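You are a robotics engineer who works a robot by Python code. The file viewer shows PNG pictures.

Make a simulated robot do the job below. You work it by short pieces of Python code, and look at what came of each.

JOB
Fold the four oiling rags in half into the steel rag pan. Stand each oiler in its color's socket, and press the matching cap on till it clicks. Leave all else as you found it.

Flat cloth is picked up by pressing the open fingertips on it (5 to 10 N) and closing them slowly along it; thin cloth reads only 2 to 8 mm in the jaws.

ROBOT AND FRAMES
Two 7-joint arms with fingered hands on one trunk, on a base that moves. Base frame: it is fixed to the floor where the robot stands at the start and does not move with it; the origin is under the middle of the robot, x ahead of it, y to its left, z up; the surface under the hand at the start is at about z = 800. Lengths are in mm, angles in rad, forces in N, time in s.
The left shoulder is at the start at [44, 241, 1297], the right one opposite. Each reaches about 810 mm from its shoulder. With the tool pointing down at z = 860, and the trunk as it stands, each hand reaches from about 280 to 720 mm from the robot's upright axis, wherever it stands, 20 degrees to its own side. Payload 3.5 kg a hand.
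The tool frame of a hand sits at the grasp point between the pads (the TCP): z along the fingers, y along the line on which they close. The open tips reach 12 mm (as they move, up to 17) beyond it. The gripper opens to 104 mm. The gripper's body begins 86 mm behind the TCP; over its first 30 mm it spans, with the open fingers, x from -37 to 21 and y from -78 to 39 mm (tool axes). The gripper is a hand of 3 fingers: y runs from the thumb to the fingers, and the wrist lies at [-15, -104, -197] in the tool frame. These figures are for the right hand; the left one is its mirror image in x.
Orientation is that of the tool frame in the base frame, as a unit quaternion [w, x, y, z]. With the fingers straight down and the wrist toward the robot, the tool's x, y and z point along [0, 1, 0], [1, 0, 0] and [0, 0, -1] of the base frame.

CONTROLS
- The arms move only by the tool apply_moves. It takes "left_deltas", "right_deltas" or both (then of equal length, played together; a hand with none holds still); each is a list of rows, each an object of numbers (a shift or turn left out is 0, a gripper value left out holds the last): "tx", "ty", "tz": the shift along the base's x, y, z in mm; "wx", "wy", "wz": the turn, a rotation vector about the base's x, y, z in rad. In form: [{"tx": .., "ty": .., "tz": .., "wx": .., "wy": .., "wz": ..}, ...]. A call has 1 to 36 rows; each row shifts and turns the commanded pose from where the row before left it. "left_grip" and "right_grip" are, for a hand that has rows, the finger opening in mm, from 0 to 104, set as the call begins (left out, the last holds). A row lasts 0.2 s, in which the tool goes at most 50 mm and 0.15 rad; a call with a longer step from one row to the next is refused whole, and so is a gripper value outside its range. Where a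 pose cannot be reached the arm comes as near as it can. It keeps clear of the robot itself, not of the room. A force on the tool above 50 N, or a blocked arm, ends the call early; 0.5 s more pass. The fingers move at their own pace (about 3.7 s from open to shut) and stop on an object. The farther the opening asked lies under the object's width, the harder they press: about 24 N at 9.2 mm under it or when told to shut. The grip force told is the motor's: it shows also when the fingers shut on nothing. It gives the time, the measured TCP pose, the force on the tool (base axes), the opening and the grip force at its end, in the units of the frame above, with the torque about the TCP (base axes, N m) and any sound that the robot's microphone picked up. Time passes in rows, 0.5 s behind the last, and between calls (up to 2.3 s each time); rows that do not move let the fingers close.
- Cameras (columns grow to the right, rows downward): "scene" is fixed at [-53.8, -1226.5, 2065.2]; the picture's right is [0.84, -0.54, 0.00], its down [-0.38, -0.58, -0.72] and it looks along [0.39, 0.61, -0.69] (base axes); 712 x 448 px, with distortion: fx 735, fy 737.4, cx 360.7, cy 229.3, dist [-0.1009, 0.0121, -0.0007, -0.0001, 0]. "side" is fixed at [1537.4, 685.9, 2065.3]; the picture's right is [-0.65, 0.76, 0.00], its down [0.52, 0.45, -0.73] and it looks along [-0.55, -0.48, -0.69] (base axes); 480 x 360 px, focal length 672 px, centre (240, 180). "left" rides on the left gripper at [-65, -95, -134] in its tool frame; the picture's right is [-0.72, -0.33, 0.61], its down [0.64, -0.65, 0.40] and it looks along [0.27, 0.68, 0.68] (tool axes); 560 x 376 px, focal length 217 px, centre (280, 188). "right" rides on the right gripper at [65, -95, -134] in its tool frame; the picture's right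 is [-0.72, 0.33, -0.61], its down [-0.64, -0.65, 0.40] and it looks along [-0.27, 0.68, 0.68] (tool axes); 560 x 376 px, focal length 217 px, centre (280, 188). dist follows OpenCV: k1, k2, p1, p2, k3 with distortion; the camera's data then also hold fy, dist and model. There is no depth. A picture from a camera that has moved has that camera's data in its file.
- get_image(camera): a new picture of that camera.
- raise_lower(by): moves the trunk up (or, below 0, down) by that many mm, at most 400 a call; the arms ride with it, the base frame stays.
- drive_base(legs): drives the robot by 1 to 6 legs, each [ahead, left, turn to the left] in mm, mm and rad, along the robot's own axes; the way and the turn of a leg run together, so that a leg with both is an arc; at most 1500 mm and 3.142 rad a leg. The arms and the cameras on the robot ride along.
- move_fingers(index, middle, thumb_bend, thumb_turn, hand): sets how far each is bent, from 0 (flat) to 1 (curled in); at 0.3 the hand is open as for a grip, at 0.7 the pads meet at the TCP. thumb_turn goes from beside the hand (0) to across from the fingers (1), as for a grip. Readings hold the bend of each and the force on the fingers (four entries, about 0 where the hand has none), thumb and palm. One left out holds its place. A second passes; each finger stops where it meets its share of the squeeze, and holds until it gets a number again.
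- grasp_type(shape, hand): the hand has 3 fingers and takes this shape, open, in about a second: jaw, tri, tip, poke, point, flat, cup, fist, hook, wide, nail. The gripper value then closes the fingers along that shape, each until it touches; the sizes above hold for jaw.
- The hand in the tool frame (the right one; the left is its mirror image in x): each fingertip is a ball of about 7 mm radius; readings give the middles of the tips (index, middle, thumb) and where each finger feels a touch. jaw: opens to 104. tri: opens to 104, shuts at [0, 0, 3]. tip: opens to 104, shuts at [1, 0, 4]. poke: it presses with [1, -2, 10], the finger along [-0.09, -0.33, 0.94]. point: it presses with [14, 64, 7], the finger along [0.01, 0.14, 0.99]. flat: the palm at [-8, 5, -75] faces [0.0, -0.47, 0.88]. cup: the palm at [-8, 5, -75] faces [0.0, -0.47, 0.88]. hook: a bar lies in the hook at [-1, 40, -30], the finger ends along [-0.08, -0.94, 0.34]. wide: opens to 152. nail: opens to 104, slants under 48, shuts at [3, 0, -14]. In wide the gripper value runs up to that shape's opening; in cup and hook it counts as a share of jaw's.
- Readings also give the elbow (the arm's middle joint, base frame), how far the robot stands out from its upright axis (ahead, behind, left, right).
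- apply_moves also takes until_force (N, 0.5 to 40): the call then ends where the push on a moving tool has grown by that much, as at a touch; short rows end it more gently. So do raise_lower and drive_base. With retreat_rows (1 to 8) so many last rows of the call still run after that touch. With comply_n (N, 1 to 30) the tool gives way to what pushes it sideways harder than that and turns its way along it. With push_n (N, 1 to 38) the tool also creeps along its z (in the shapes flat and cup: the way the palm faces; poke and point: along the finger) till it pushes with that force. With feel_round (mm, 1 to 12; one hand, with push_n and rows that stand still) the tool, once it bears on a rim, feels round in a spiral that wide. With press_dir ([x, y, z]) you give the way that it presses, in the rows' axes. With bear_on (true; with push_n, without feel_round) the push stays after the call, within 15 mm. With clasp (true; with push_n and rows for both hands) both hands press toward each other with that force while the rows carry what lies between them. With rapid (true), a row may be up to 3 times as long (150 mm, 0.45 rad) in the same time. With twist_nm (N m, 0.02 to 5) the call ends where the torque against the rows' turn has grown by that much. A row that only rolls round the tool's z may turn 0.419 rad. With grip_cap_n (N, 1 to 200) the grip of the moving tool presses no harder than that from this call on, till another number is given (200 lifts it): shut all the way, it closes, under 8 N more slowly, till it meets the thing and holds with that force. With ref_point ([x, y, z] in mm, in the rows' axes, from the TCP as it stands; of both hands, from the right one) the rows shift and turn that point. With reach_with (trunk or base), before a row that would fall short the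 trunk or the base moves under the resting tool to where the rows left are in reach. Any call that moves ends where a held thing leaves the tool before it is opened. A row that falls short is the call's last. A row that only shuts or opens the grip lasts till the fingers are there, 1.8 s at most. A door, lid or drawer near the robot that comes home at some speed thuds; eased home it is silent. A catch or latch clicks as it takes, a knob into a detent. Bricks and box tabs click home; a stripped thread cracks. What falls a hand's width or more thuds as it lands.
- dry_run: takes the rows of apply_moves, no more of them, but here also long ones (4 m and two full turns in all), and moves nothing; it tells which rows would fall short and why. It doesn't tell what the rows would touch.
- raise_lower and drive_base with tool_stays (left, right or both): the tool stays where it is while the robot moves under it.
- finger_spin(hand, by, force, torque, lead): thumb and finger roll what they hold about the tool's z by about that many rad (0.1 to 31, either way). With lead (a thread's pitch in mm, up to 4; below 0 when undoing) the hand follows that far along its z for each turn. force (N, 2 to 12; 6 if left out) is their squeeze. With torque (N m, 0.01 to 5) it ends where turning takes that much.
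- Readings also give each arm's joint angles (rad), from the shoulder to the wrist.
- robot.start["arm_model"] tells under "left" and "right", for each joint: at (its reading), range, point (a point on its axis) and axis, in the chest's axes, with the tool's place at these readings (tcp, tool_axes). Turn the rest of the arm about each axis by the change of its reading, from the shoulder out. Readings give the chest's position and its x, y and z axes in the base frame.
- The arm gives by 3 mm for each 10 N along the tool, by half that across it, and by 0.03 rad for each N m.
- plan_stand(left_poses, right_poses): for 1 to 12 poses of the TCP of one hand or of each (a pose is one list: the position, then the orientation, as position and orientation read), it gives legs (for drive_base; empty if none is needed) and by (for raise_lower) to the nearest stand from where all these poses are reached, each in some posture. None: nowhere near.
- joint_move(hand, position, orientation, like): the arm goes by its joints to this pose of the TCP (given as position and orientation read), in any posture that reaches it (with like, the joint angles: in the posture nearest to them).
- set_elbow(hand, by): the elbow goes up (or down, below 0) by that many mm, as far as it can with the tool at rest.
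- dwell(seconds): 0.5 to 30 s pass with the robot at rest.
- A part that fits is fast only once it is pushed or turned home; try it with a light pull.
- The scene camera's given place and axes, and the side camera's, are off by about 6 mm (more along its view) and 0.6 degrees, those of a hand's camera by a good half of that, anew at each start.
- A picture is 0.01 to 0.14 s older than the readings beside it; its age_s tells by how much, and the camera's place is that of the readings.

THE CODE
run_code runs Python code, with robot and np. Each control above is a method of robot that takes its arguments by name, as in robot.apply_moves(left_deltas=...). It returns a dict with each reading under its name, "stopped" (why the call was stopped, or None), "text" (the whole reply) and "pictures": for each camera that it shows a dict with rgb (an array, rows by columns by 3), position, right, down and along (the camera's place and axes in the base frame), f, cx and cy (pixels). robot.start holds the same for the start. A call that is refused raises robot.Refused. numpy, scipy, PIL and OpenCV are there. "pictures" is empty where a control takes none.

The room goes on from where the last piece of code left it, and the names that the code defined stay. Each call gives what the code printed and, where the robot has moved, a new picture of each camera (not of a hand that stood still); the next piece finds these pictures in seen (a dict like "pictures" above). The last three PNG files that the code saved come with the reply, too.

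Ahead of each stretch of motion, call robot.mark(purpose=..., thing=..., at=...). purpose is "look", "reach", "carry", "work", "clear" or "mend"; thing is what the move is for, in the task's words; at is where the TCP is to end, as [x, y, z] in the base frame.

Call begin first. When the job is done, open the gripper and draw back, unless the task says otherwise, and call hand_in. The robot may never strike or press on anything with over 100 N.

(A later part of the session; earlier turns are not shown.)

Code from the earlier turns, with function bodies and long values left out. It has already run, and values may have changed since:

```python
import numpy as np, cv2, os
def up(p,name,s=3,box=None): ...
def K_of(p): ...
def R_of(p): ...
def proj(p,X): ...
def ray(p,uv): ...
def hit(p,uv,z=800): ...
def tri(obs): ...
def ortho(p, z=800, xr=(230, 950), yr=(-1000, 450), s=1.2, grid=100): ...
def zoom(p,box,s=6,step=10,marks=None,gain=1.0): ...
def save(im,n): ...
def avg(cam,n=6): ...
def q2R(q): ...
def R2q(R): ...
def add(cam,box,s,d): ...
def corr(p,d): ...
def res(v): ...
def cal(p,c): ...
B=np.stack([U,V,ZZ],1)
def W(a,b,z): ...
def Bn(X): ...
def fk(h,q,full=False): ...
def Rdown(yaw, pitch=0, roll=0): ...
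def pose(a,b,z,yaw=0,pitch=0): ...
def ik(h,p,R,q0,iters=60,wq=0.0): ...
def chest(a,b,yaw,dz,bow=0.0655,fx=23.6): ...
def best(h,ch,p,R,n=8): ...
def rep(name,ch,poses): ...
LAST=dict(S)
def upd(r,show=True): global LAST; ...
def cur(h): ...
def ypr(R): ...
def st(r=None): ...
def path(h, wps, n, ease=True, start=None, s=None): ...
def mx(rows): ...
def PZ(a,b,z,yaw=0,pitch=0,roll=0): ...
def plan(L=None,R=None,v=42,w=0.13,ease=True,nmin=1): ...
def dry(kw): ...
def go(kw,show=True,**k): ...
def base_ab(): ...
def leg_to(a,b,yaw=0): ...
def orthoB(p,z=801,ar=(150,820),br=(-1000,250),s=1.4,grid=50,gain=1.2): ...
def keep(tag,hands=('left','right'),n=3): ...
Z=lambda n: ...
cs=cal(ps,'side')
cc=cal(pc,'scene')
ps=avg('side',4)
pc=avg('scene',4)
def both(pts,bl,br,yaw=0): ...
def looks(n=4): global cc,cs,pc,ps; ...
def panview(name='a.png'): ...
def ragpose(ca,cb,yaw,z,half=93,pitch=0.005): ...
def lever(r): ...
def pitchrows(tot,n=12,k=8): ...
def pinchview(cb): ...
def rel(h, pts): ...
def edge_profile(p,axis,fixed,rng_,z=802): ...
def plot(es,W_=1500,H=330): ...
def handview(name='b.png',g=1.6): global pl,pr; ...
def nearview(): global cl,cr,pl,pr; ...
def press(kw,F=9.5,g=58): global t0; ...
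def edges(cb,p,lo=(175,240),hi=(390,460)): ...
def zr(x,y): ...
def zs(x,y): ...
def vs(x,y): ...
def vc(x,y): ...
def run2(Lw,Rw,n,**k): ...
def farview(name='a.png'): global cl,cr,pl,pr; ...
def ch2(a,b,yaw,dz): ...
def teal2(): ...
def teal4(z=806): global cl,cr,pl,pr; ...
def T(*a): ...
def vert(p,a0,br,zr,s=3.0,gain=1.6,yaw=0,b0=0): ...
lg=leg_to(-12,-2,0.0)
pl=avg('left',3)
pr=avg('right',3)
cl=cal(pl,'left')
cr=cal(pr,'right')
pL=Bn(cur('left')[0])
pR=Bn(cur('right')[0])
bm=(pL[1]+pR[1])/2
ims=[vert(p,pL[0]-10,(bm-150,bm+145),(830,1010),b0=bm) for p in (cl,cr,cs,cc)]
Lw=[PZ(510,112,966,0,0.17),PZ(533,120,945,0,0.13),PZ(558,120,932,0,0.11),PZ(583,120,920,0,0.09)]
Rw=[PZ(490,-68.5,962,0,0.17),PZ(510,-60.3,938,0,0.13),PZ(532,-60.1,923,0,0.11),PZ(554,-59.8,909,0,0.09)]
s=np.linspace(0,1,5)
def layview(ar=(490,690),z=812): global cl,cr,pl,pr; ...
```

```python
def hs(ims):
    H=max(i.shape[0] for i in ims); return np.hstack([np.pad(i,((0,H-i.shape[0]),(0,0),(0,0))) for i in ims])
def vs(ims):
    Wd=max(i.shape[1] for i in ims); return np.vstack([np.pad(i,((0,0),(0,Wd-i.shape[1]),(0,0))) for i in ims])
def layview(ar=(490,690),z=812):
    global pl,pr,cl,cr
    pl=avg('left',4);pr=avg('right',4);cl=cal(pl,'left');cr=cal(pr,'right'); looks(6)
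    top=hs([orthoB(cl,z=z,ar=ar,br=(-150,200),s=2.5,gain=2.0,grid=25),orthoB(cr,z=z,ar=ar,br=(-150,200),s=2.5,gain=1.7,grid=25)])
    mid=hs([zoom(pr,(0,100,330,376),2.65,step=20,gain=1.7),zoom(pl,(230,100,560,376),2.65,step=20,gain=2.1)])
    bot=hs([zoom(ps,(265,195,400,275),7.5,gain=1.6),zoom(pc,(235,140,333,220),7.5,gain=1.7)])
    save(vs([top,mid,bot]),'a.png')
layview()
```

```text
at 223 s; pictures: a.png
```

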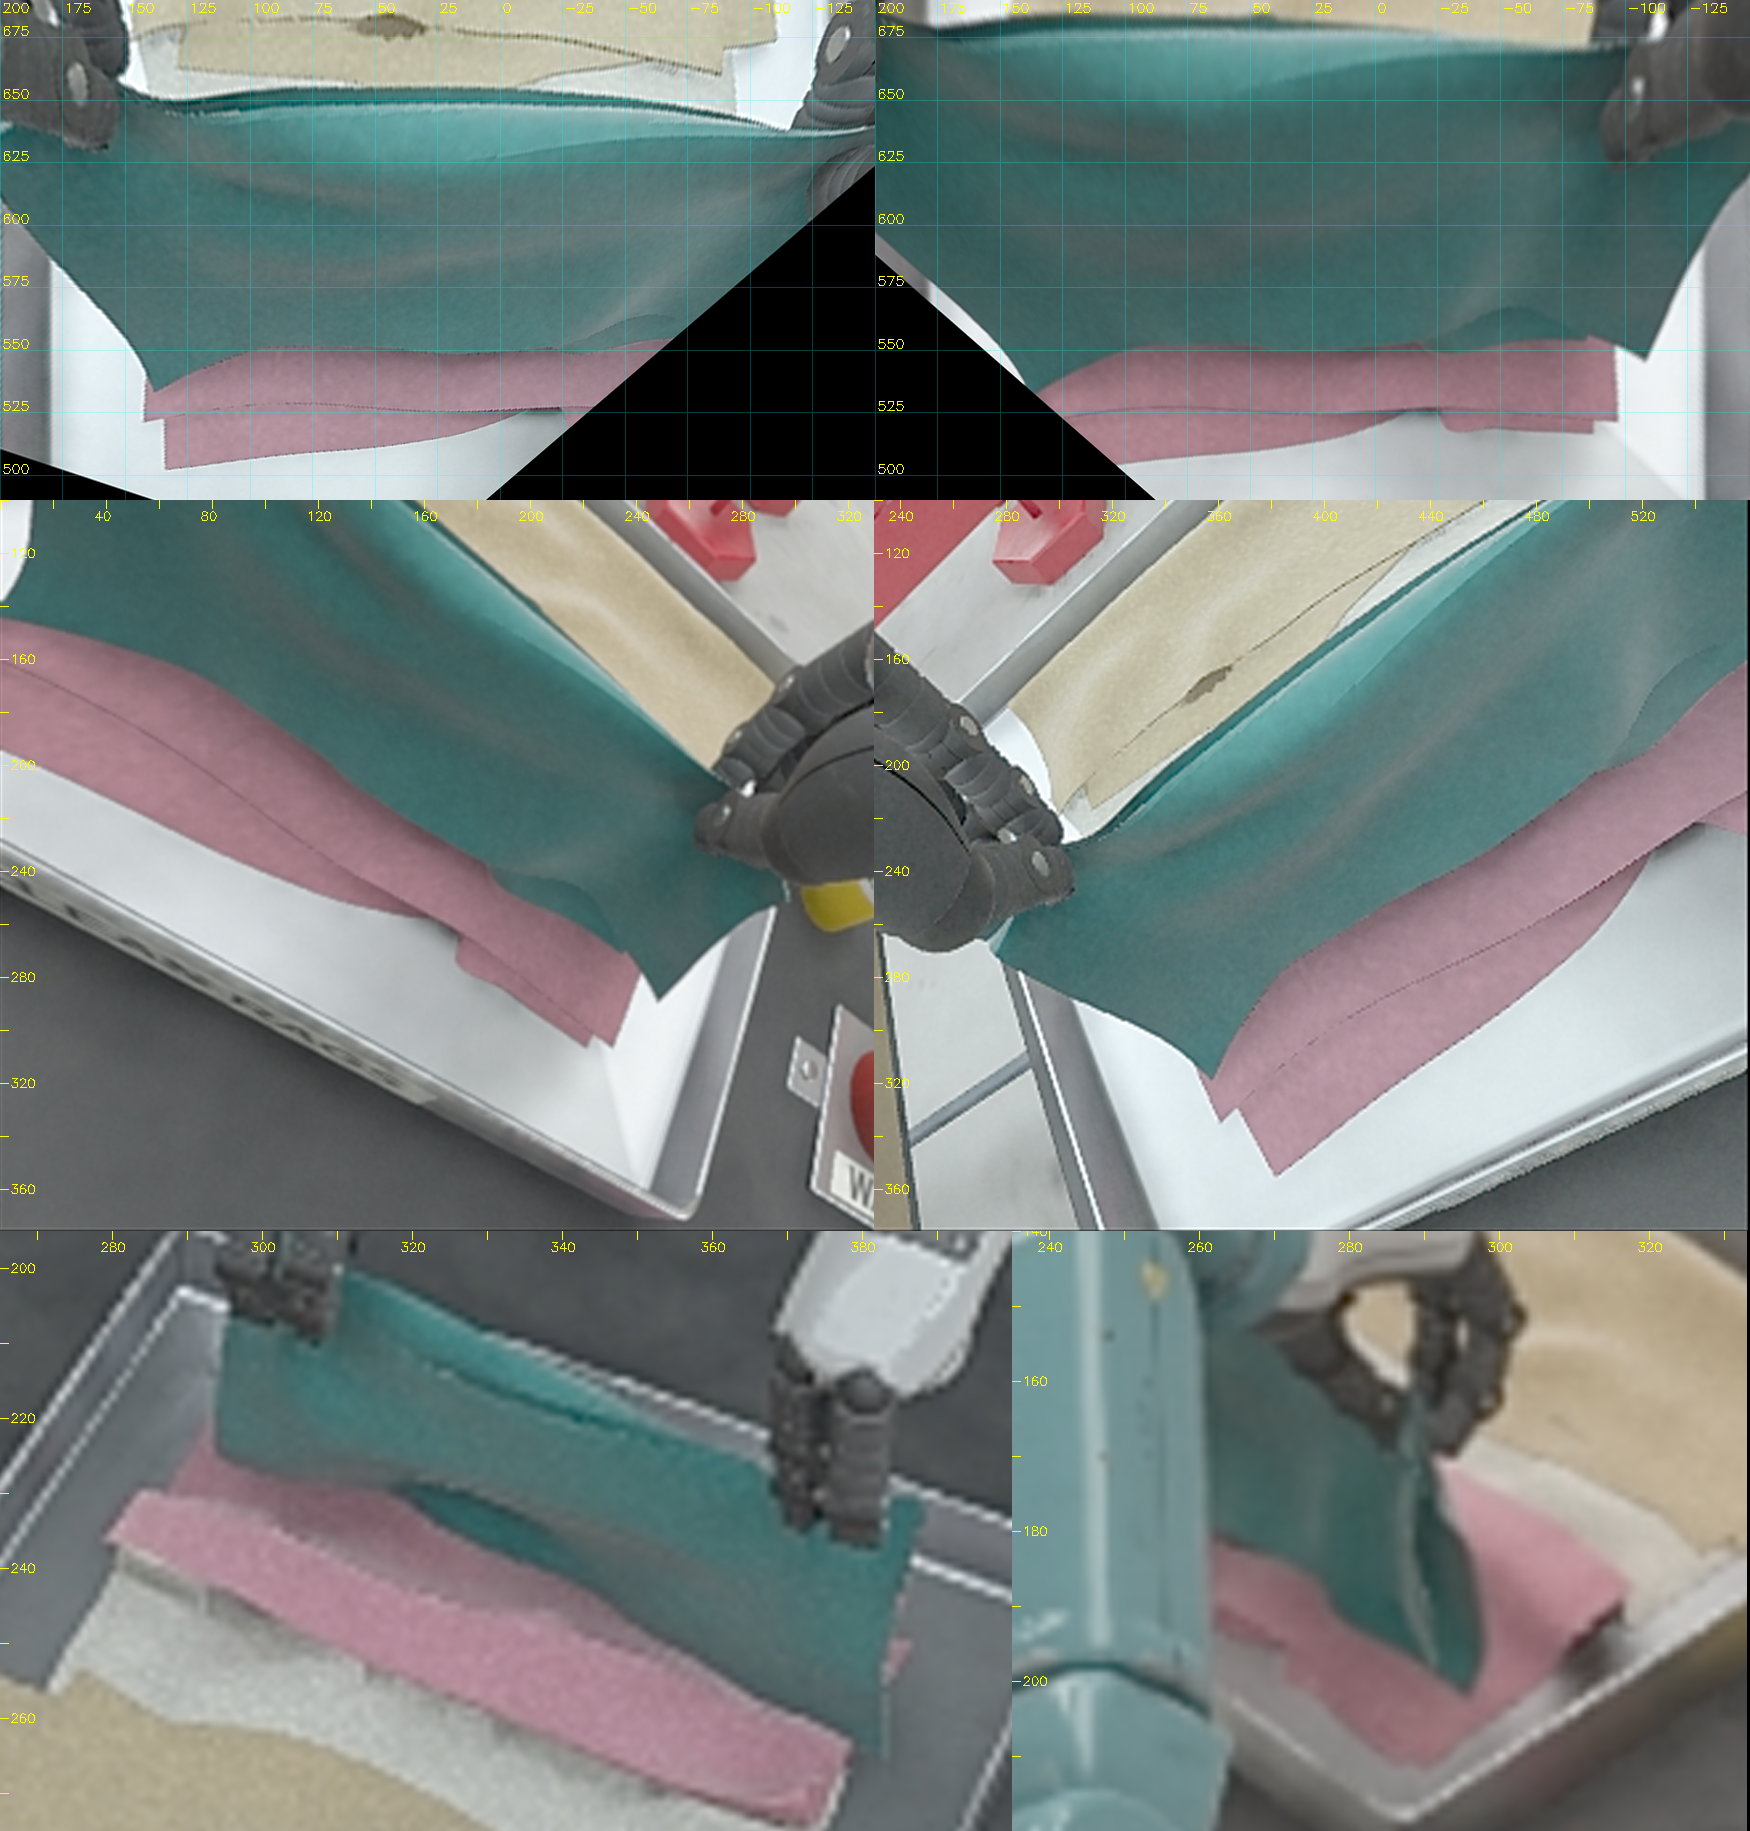

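```python
Lw=[PZ(598,120,910,0,0.075),PZ(612,120,895,0,0.06)]
Rw=[PZ(565,-59.5,898,0,0.075),PZ(575,-58.8,884,0,0.06)]
r=run2(Lw,Rw,6)
layview()
```

```text
[(np.float64(9.86116523159741), np.float64(0.007500000000000009)), (np.float64(8.405857860809643), np.float64(0.009570157309643976))]
t=224.5 stopped=None base [-14.7  -9.7] 0.001 chest z 1239.8
  left [611.6 120.6 894.9] ypr [0.004 0.071 0.001] F [ 0.2 -0.4 -0.2] open 0.0 gf 24.2 ff [0.1, 0.0, 0.0, 0.0, 0.1, 0.1] elb [ 255.  271. 1025.]
  right [575.6 -59.3 884.4] ypr [ 0.007  0.06  -0.001] F [0.2 0.4 0.6] open 6.5 gf 24.4 ff [0.1, 0.0, 0.1, 0.0, 0.0, 0.0] elb [ 256. -259. 1022.]
at 225 s; pictures: scene, right, left, side, a.png
```

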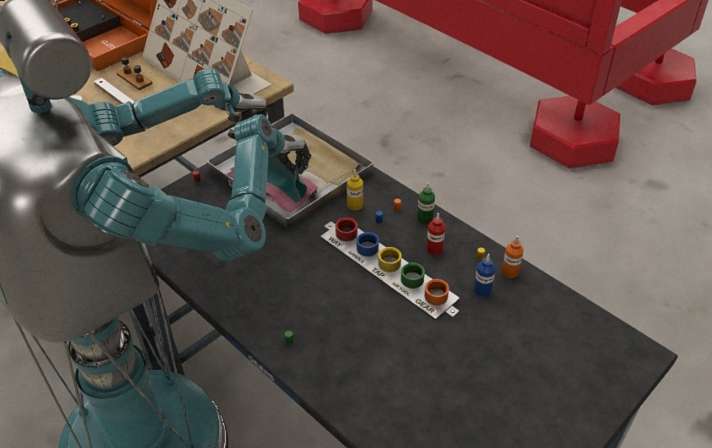

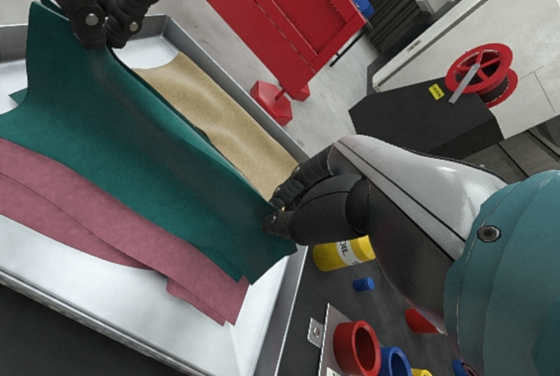

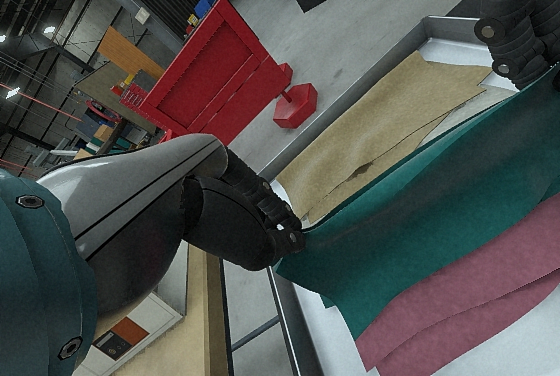

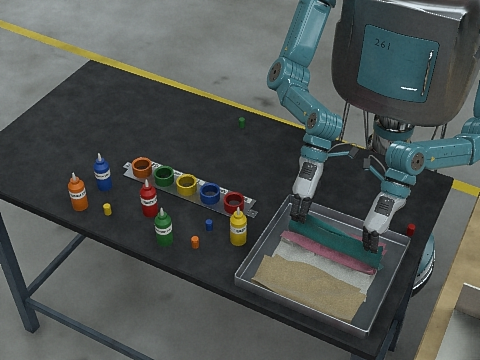

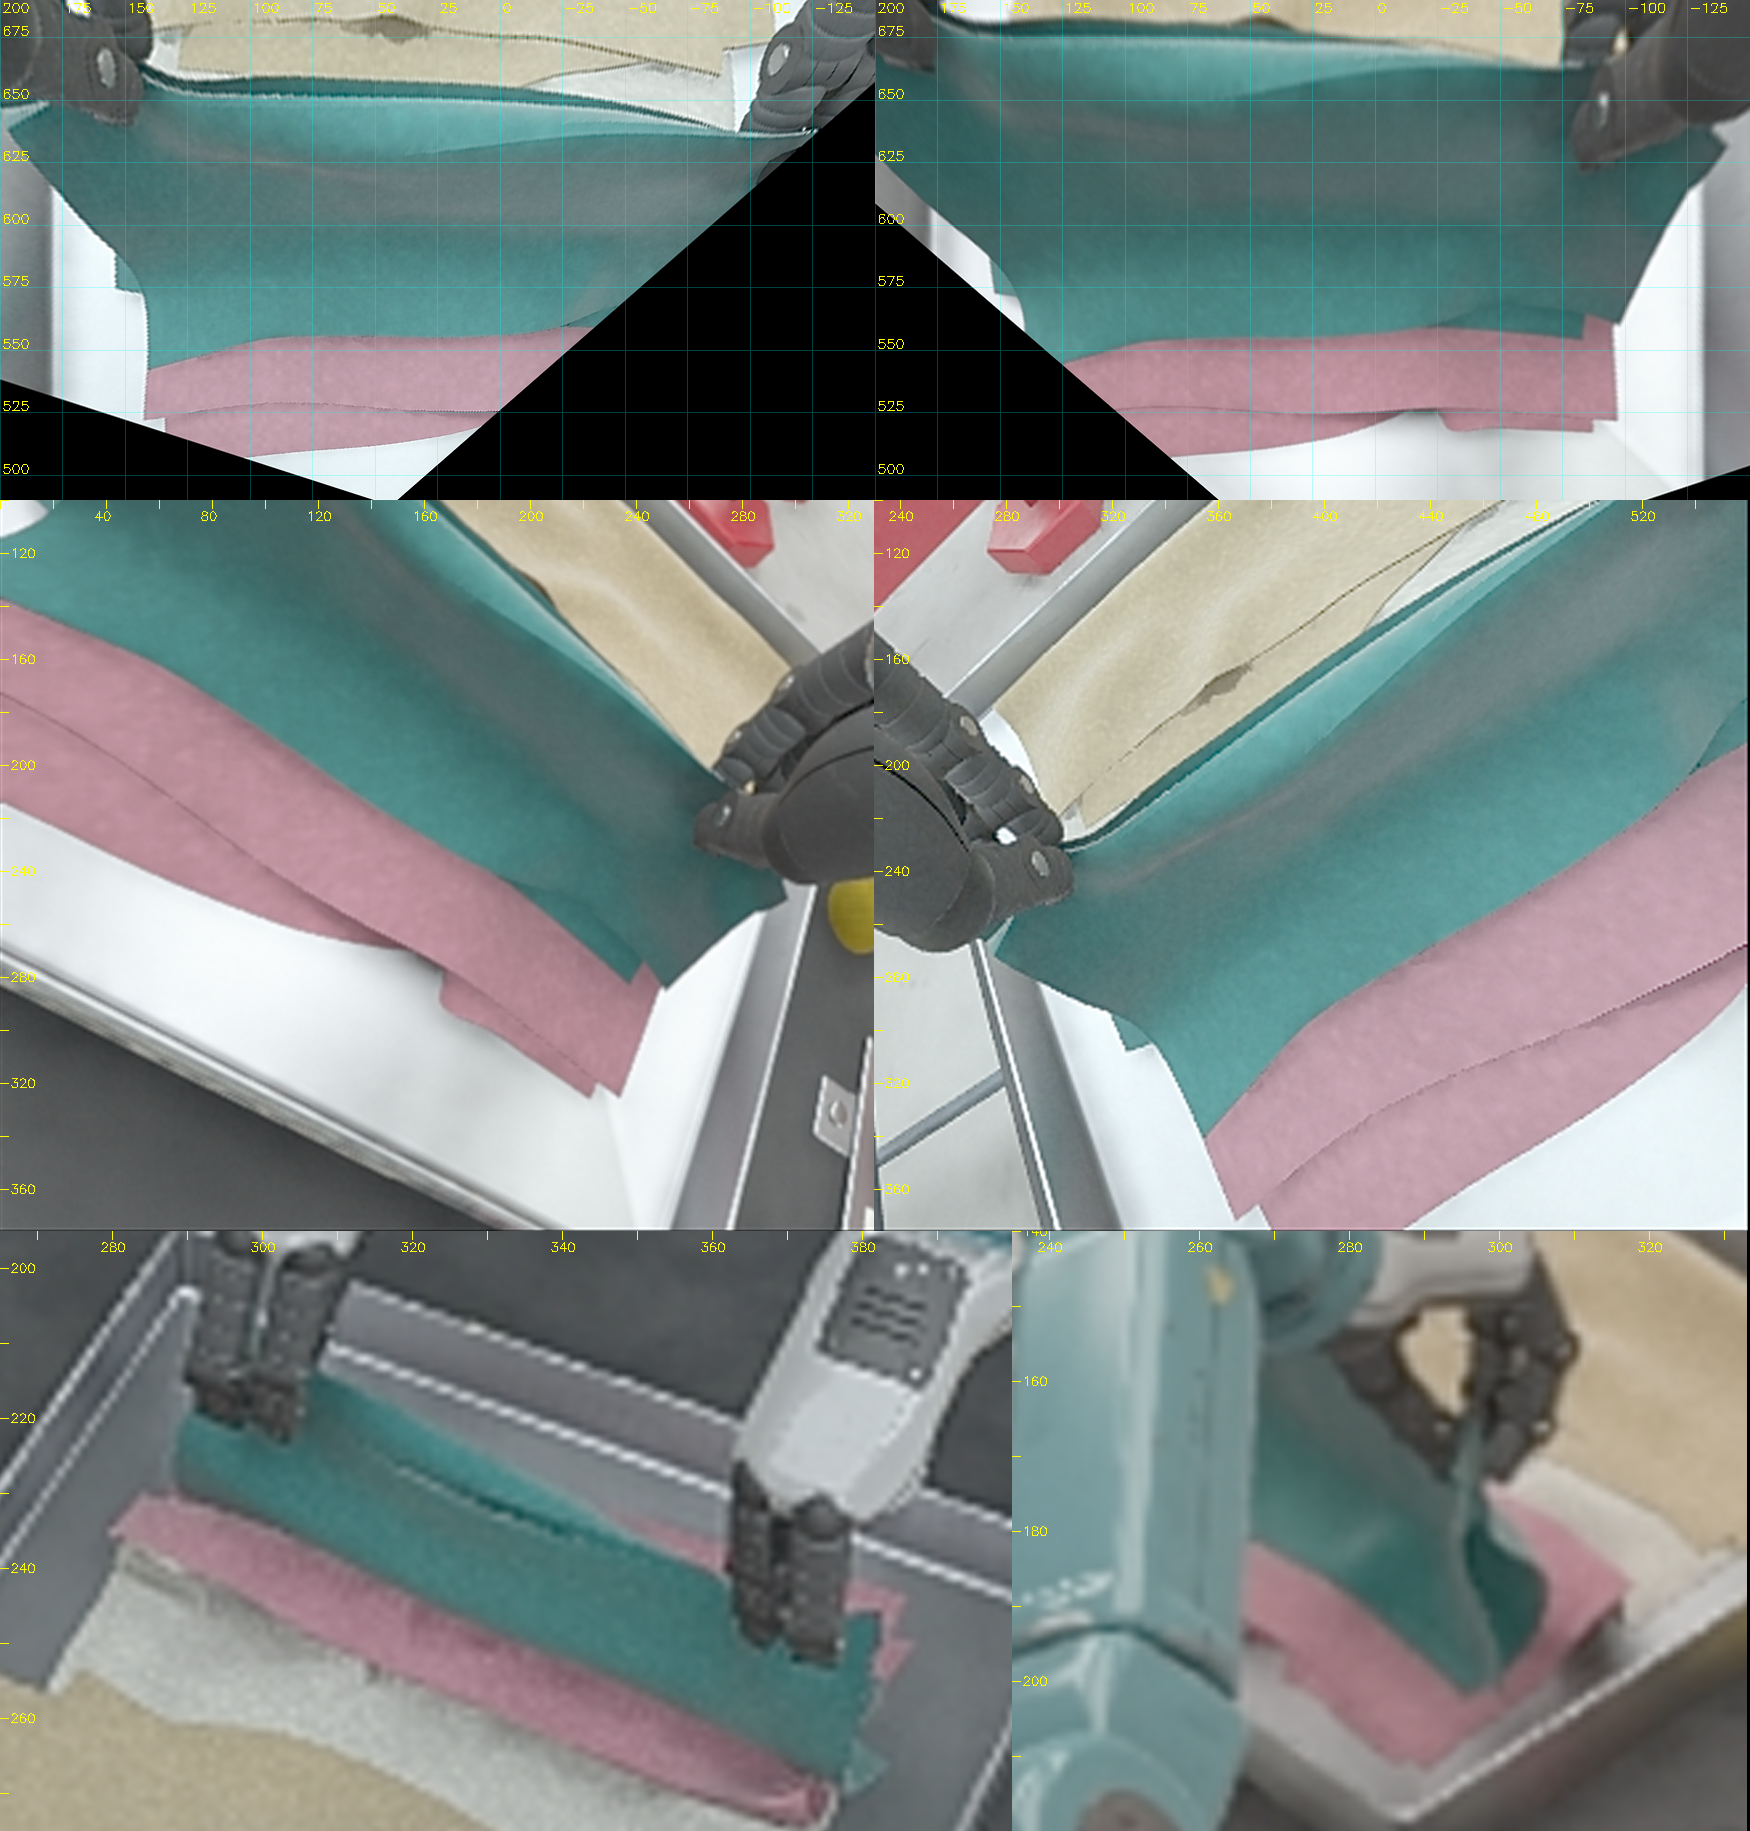

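```python
Lw=[PZ(637,120,877,0,0.05),PZ(662,120,860,0,0.04),PZ(681,120,848,0,0.03)]
Rw=[PZ(593,-58,871,0,0.05),PZ(610,-57,860,0,0.04),PZ(624,-56.5,851,0,0.03)]
s=np.linspace(0,1,4)
d=dry(dict(left_deltas=path('left',Lw,10,s=s),right_deltas=path('right',Rw,10,s=s)))
if 'every row' in d['text']: r=run2(Lw,Rw,10)
layview(ar=(510,710))
```

```text
DRY n=10: every row is in reach
left fingertips at the last pose, as now bent (base frame): [[640.0, 259.0, 845.0], [631.0, 275.0, 846.0], [626.0, 260.0, 846.0]]
right fingertips at the last pose, as now bent (base frame): [[638.0, 91.0, 848.0], [638.0, 74.0, 847.0], [625.0, 83.0, 850.0]]
[(np.float64(11.846317293179506), np.float64(0.008102836640181953)), (np.float64(8.225416771444637), np.float64(0.004420842251235562))]
t=226.9 stopped=None base [-14.7  -9.7] 0.001 chest z 1239.8
  left [680.7 119.4 848. ] ypr [-0.001  0.026  0.   ] F [ 0.1 -1.  -0.1] open 0.0 gf 24.2 ff [0.0, 0.0, 0.0, 0.0, 0.0, 0.1] elb [ 307.  212. 1088.]
  right [623.7 -56.5 850. ] ypr [-0.002  0.029 -0.005] F [-0.   0.3  0.5] open 6.5 gf 24.1 ff [0.0, 0.1, 0.0, 0.0, 0.0, 0.0] elb [ 280. -225. 1050.]
at 227 s; pictures: scene, right, left, side, a.png
```

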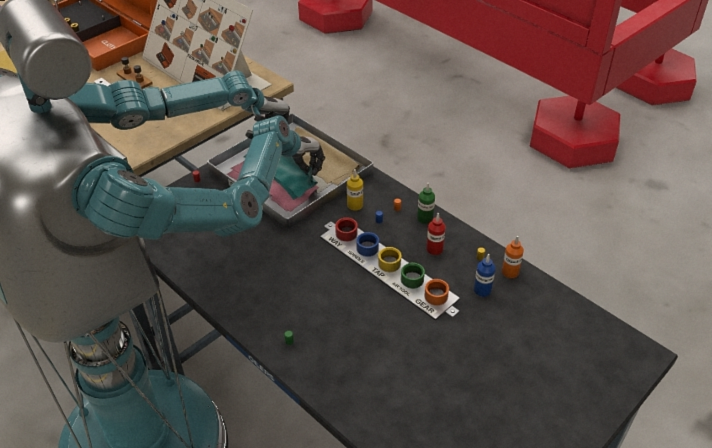

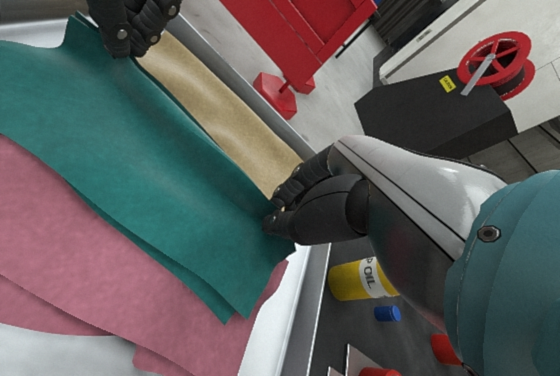

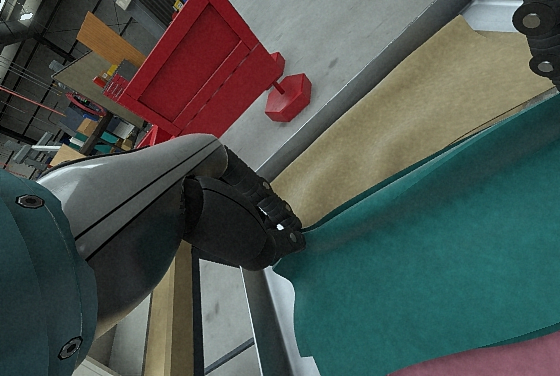

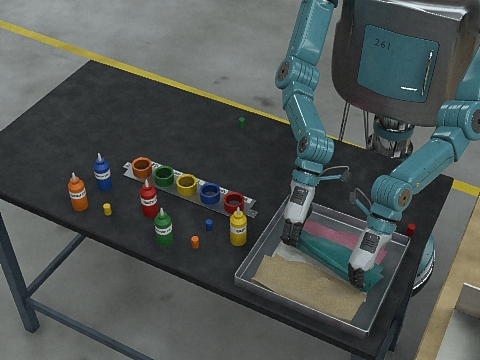

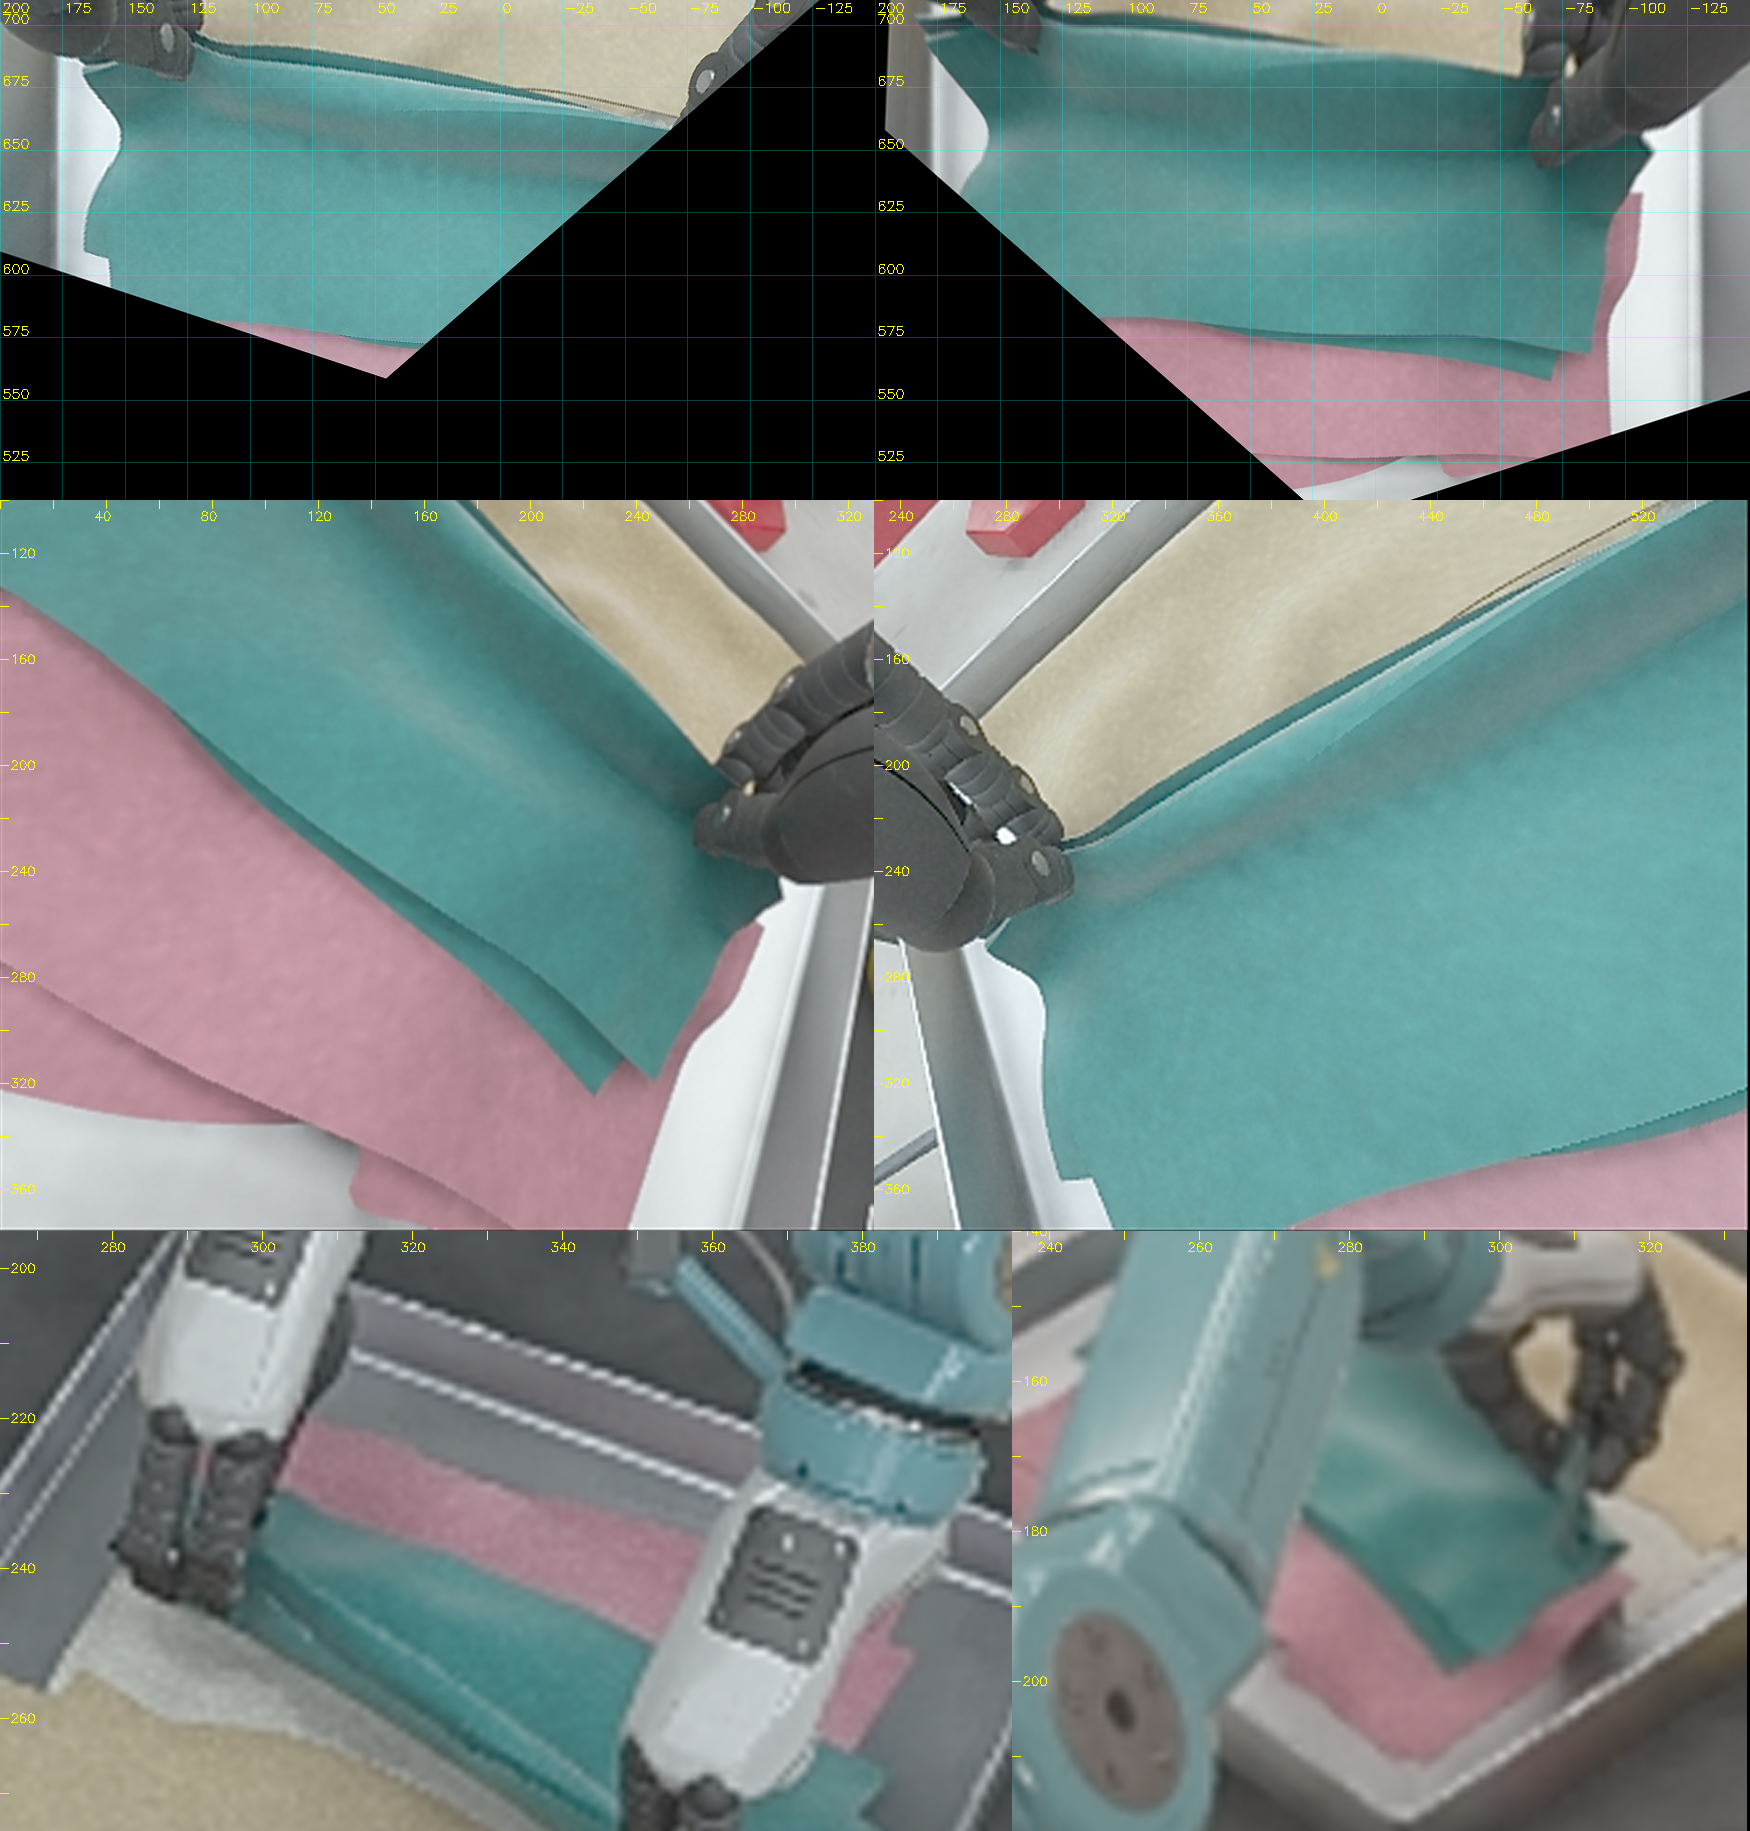

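```python
robot.mark(purpose='clear',thing='teal oiling rag',at=list(W(640,-57,900)))
d=W(1.5,0,0)
rows=[dict(tx=float(d[0]),ty=float(d[1]),tz=-0.5) for _ in range(4)]+Z(2)
r=go(dict(left_deltas=rows,right_deltas=rows),left_grip=30,right_grip=36)
kw=plan(L=[PZ(693,120,862,0,0.07),PZ(690,120,900,0,0.16)],R=[PZ(645,-57,863,0,0.07),PZ(648,-58,900,0,0.12)],v=16)
d=dry(kw)
if 'every row' in d['text']: r=go(kw)
layview(ar=(530,730))
```

```text
t=228.2 stopped=None base [-14.7  -9.7] 0.001 chest z 1239.8
  left [686.6 119.4 846.2] ypr [-0.001  0.027  0.001] F [ 0.1 -0.2 -0.4] open 29.0 gf 0.0 ff [0.0, 0.1, 0.1, 0.0, 0.1, 0.0] elb [ 313.  203. 1102.]
  right [629.5 -57.  848.1] ypr [-0.002  0.029 -0.005] F [0.1 0.3 0.5] open 35.2 gf 0.1 ff [0.0, 0.0, 0.0, 0.1, 0.1, 0.1] elb [ 283. -220. 1055.]
DRY n=6: every row is in reach
left fingertips at the last pose, as now bent (base frame): [[671.0, 267.0, 900.0], [667.0, 283.0, 900.0], [626.0, 263.0, 894.0]]
right fingertips at the last pose, as now bent (base frame): [[669.0, 97.0, 899.0], [673.0, 80.0, 899.0], [621.0, 80.0, 894.0]]
t=229.9 stopped=None base [-14.7  -9.7] 0.001 chest z 1240.0
  left [690.3 120.3 899.8] ypr [ 0.001  0.152 -0.001] F [ 0.2 -0.4 -0.3] open 29.0 gf 0.0 ff [0.0, 0.0, 0.1, 0.0, 0.1, 0.1] elb [ 298.  241. 1074.]
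  right [648.  -57.7 900.1] ypr [-0.002  0.117 -0.001] F [ 0.4 -0.2 -0.3] open 35.2 gf 0.0 ff [0.0, 0.0, 0.0, 0.0, 0.1, 0.0] elb [ 295. -235. 1070.]
at 230 s; pictures: scene, right, left, side, a.png
```

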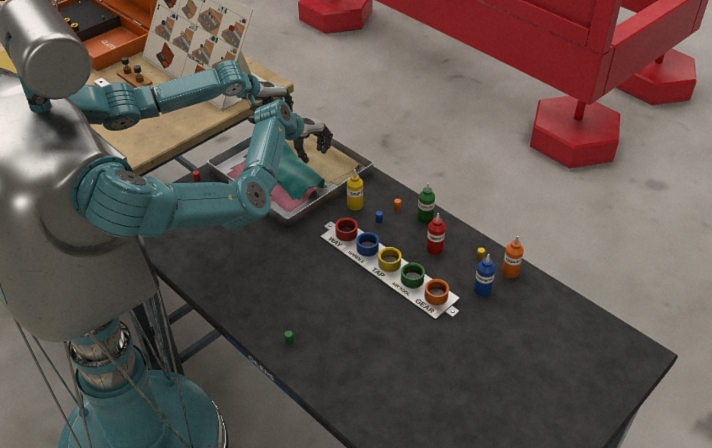

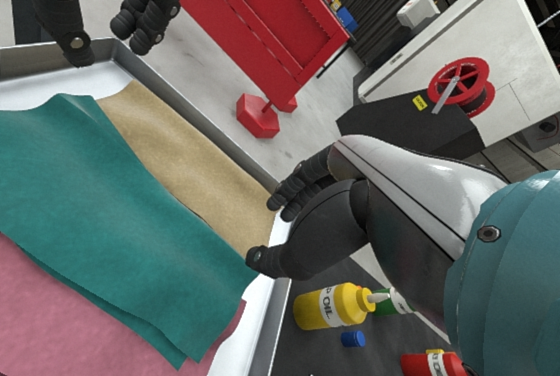

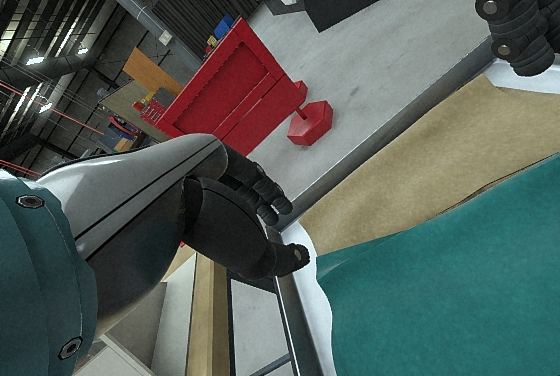

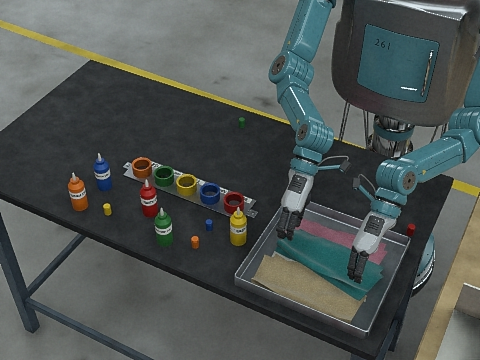

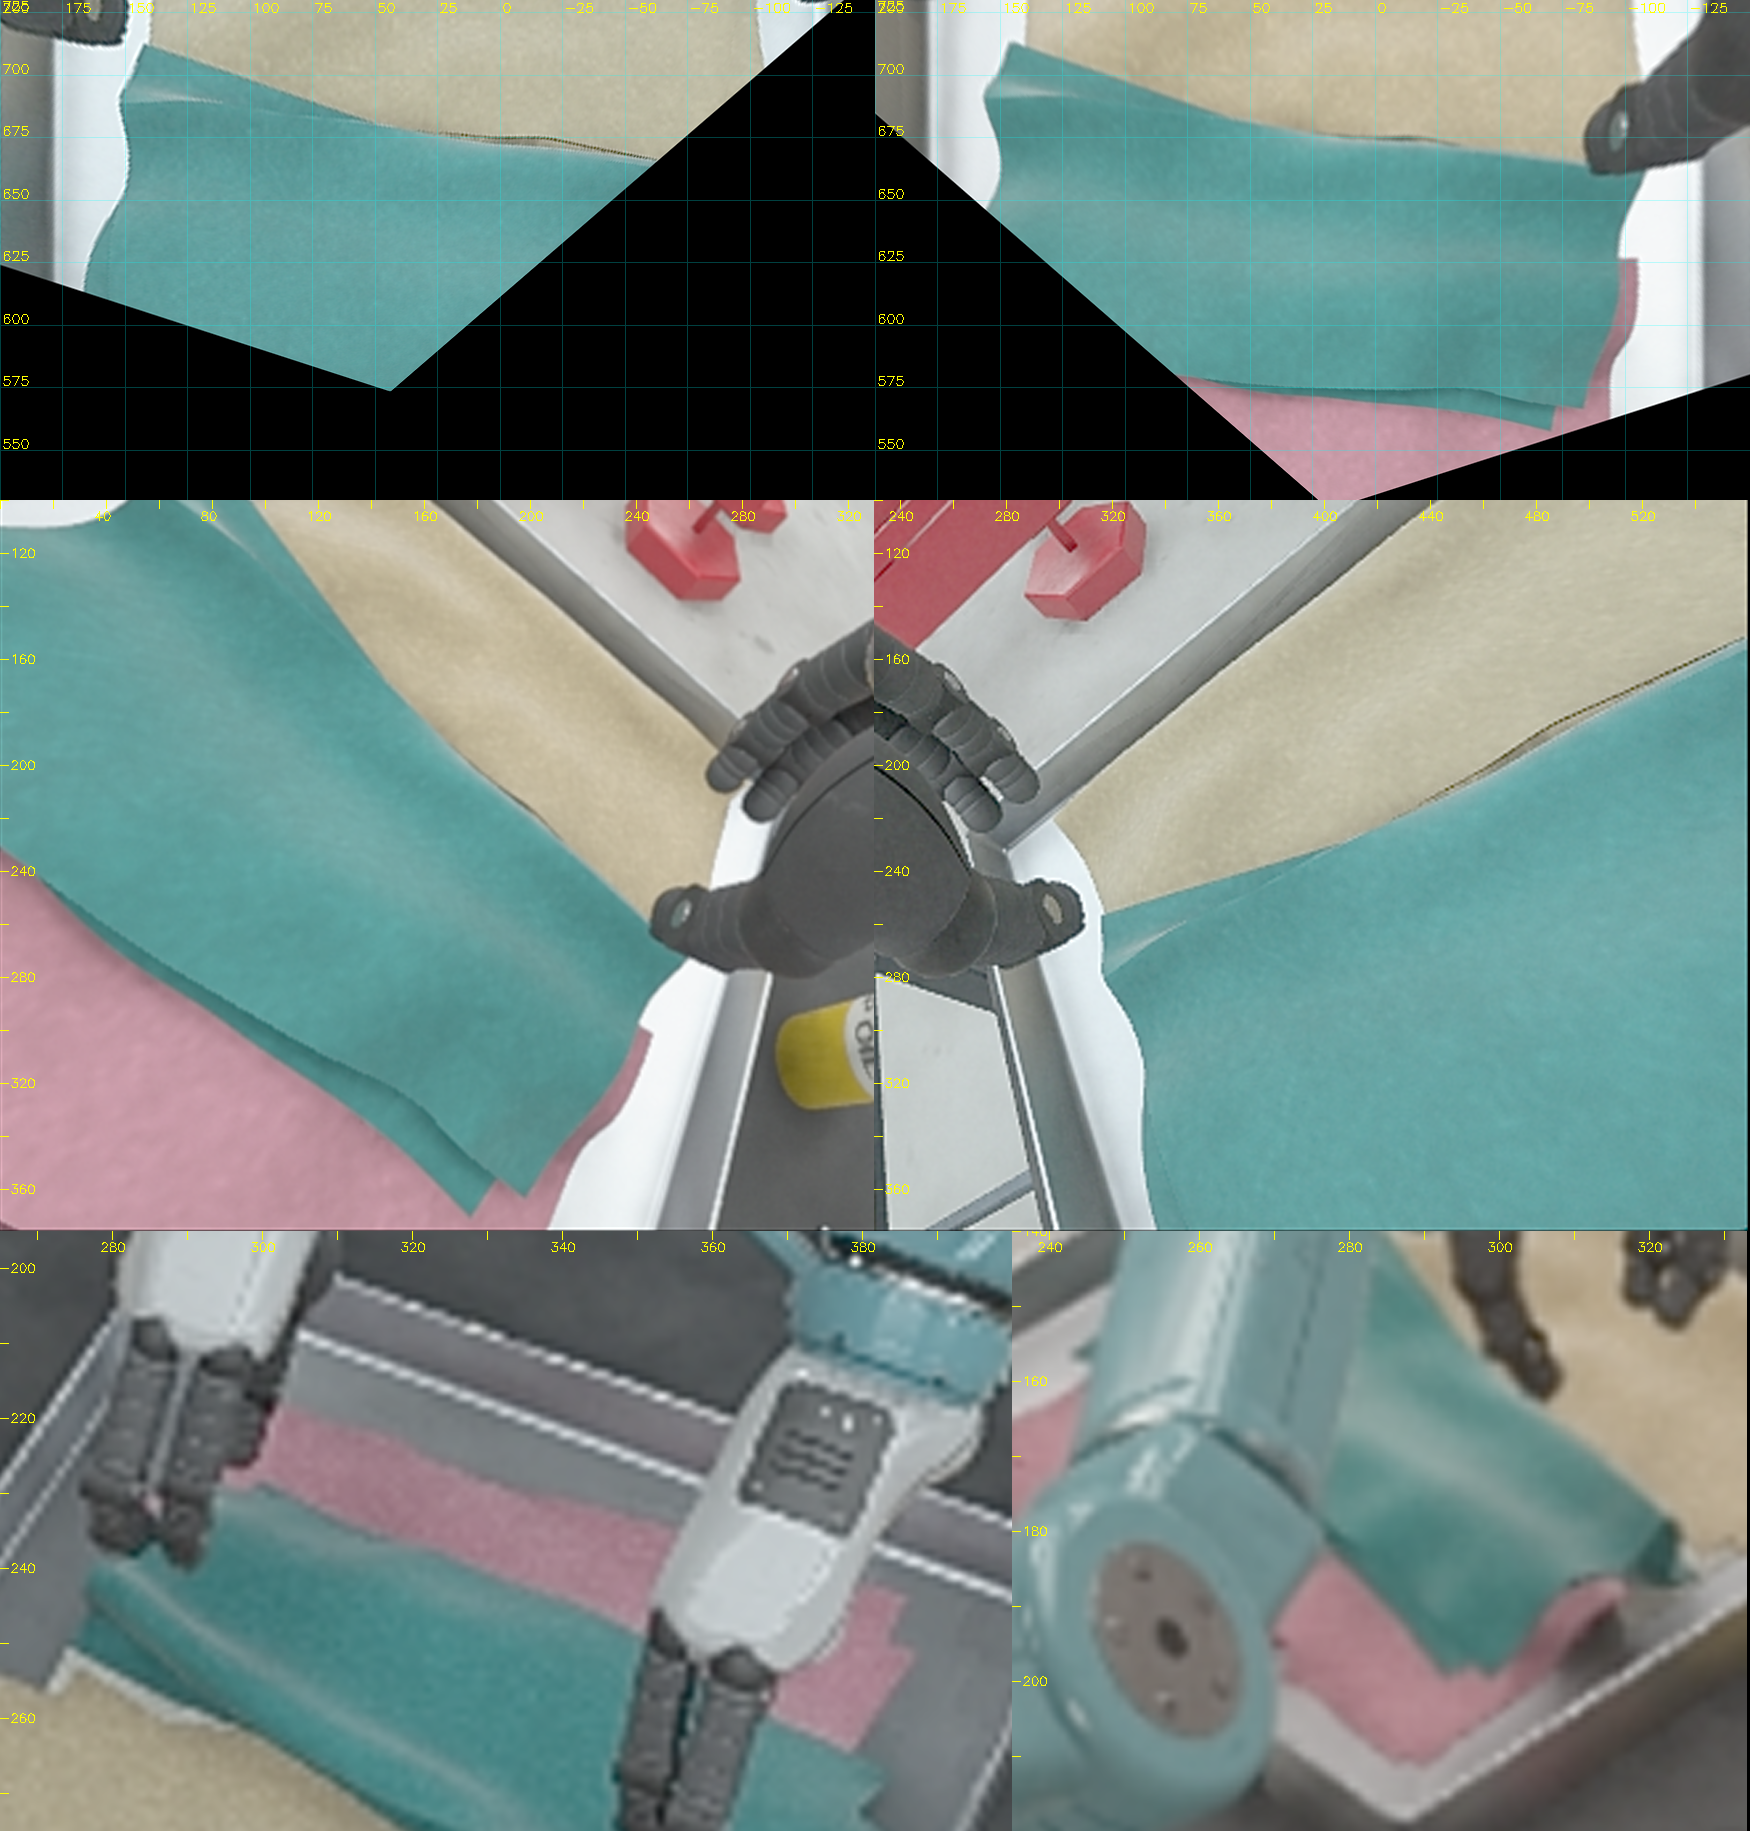

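```python
looks(8)
save(hs([zoom(pc,(0,200,260,448),4,step=10,gain=1.5),zoom(ps,(320,60,480,308),4,step=10,gain=1.5)]),'a.png')
print(LAST['chest position'],LAST['chest axes'],LAST['stands out'])
print([np.round(fk(h,LAST[h+'_joint angles'],True)[2][[0,1,3,5]],0) for h in ('right',)])
```

```text
[24.7, -4.2, 1240.0] [[0.971, 0.2166, -0.1017], [-0.2177, 0.976, -0.0001], [0.0992, 0.0222, 0.9948]] [760.0, 240.0, 320.0, 310.0]
[array([[  20., -174.,    0.],
       [  20., -241.,    0.],
       [ 287., -226., -142.],
       [ 511.,  -63., -105.]])]
at 230 s; pictures: a.png
```

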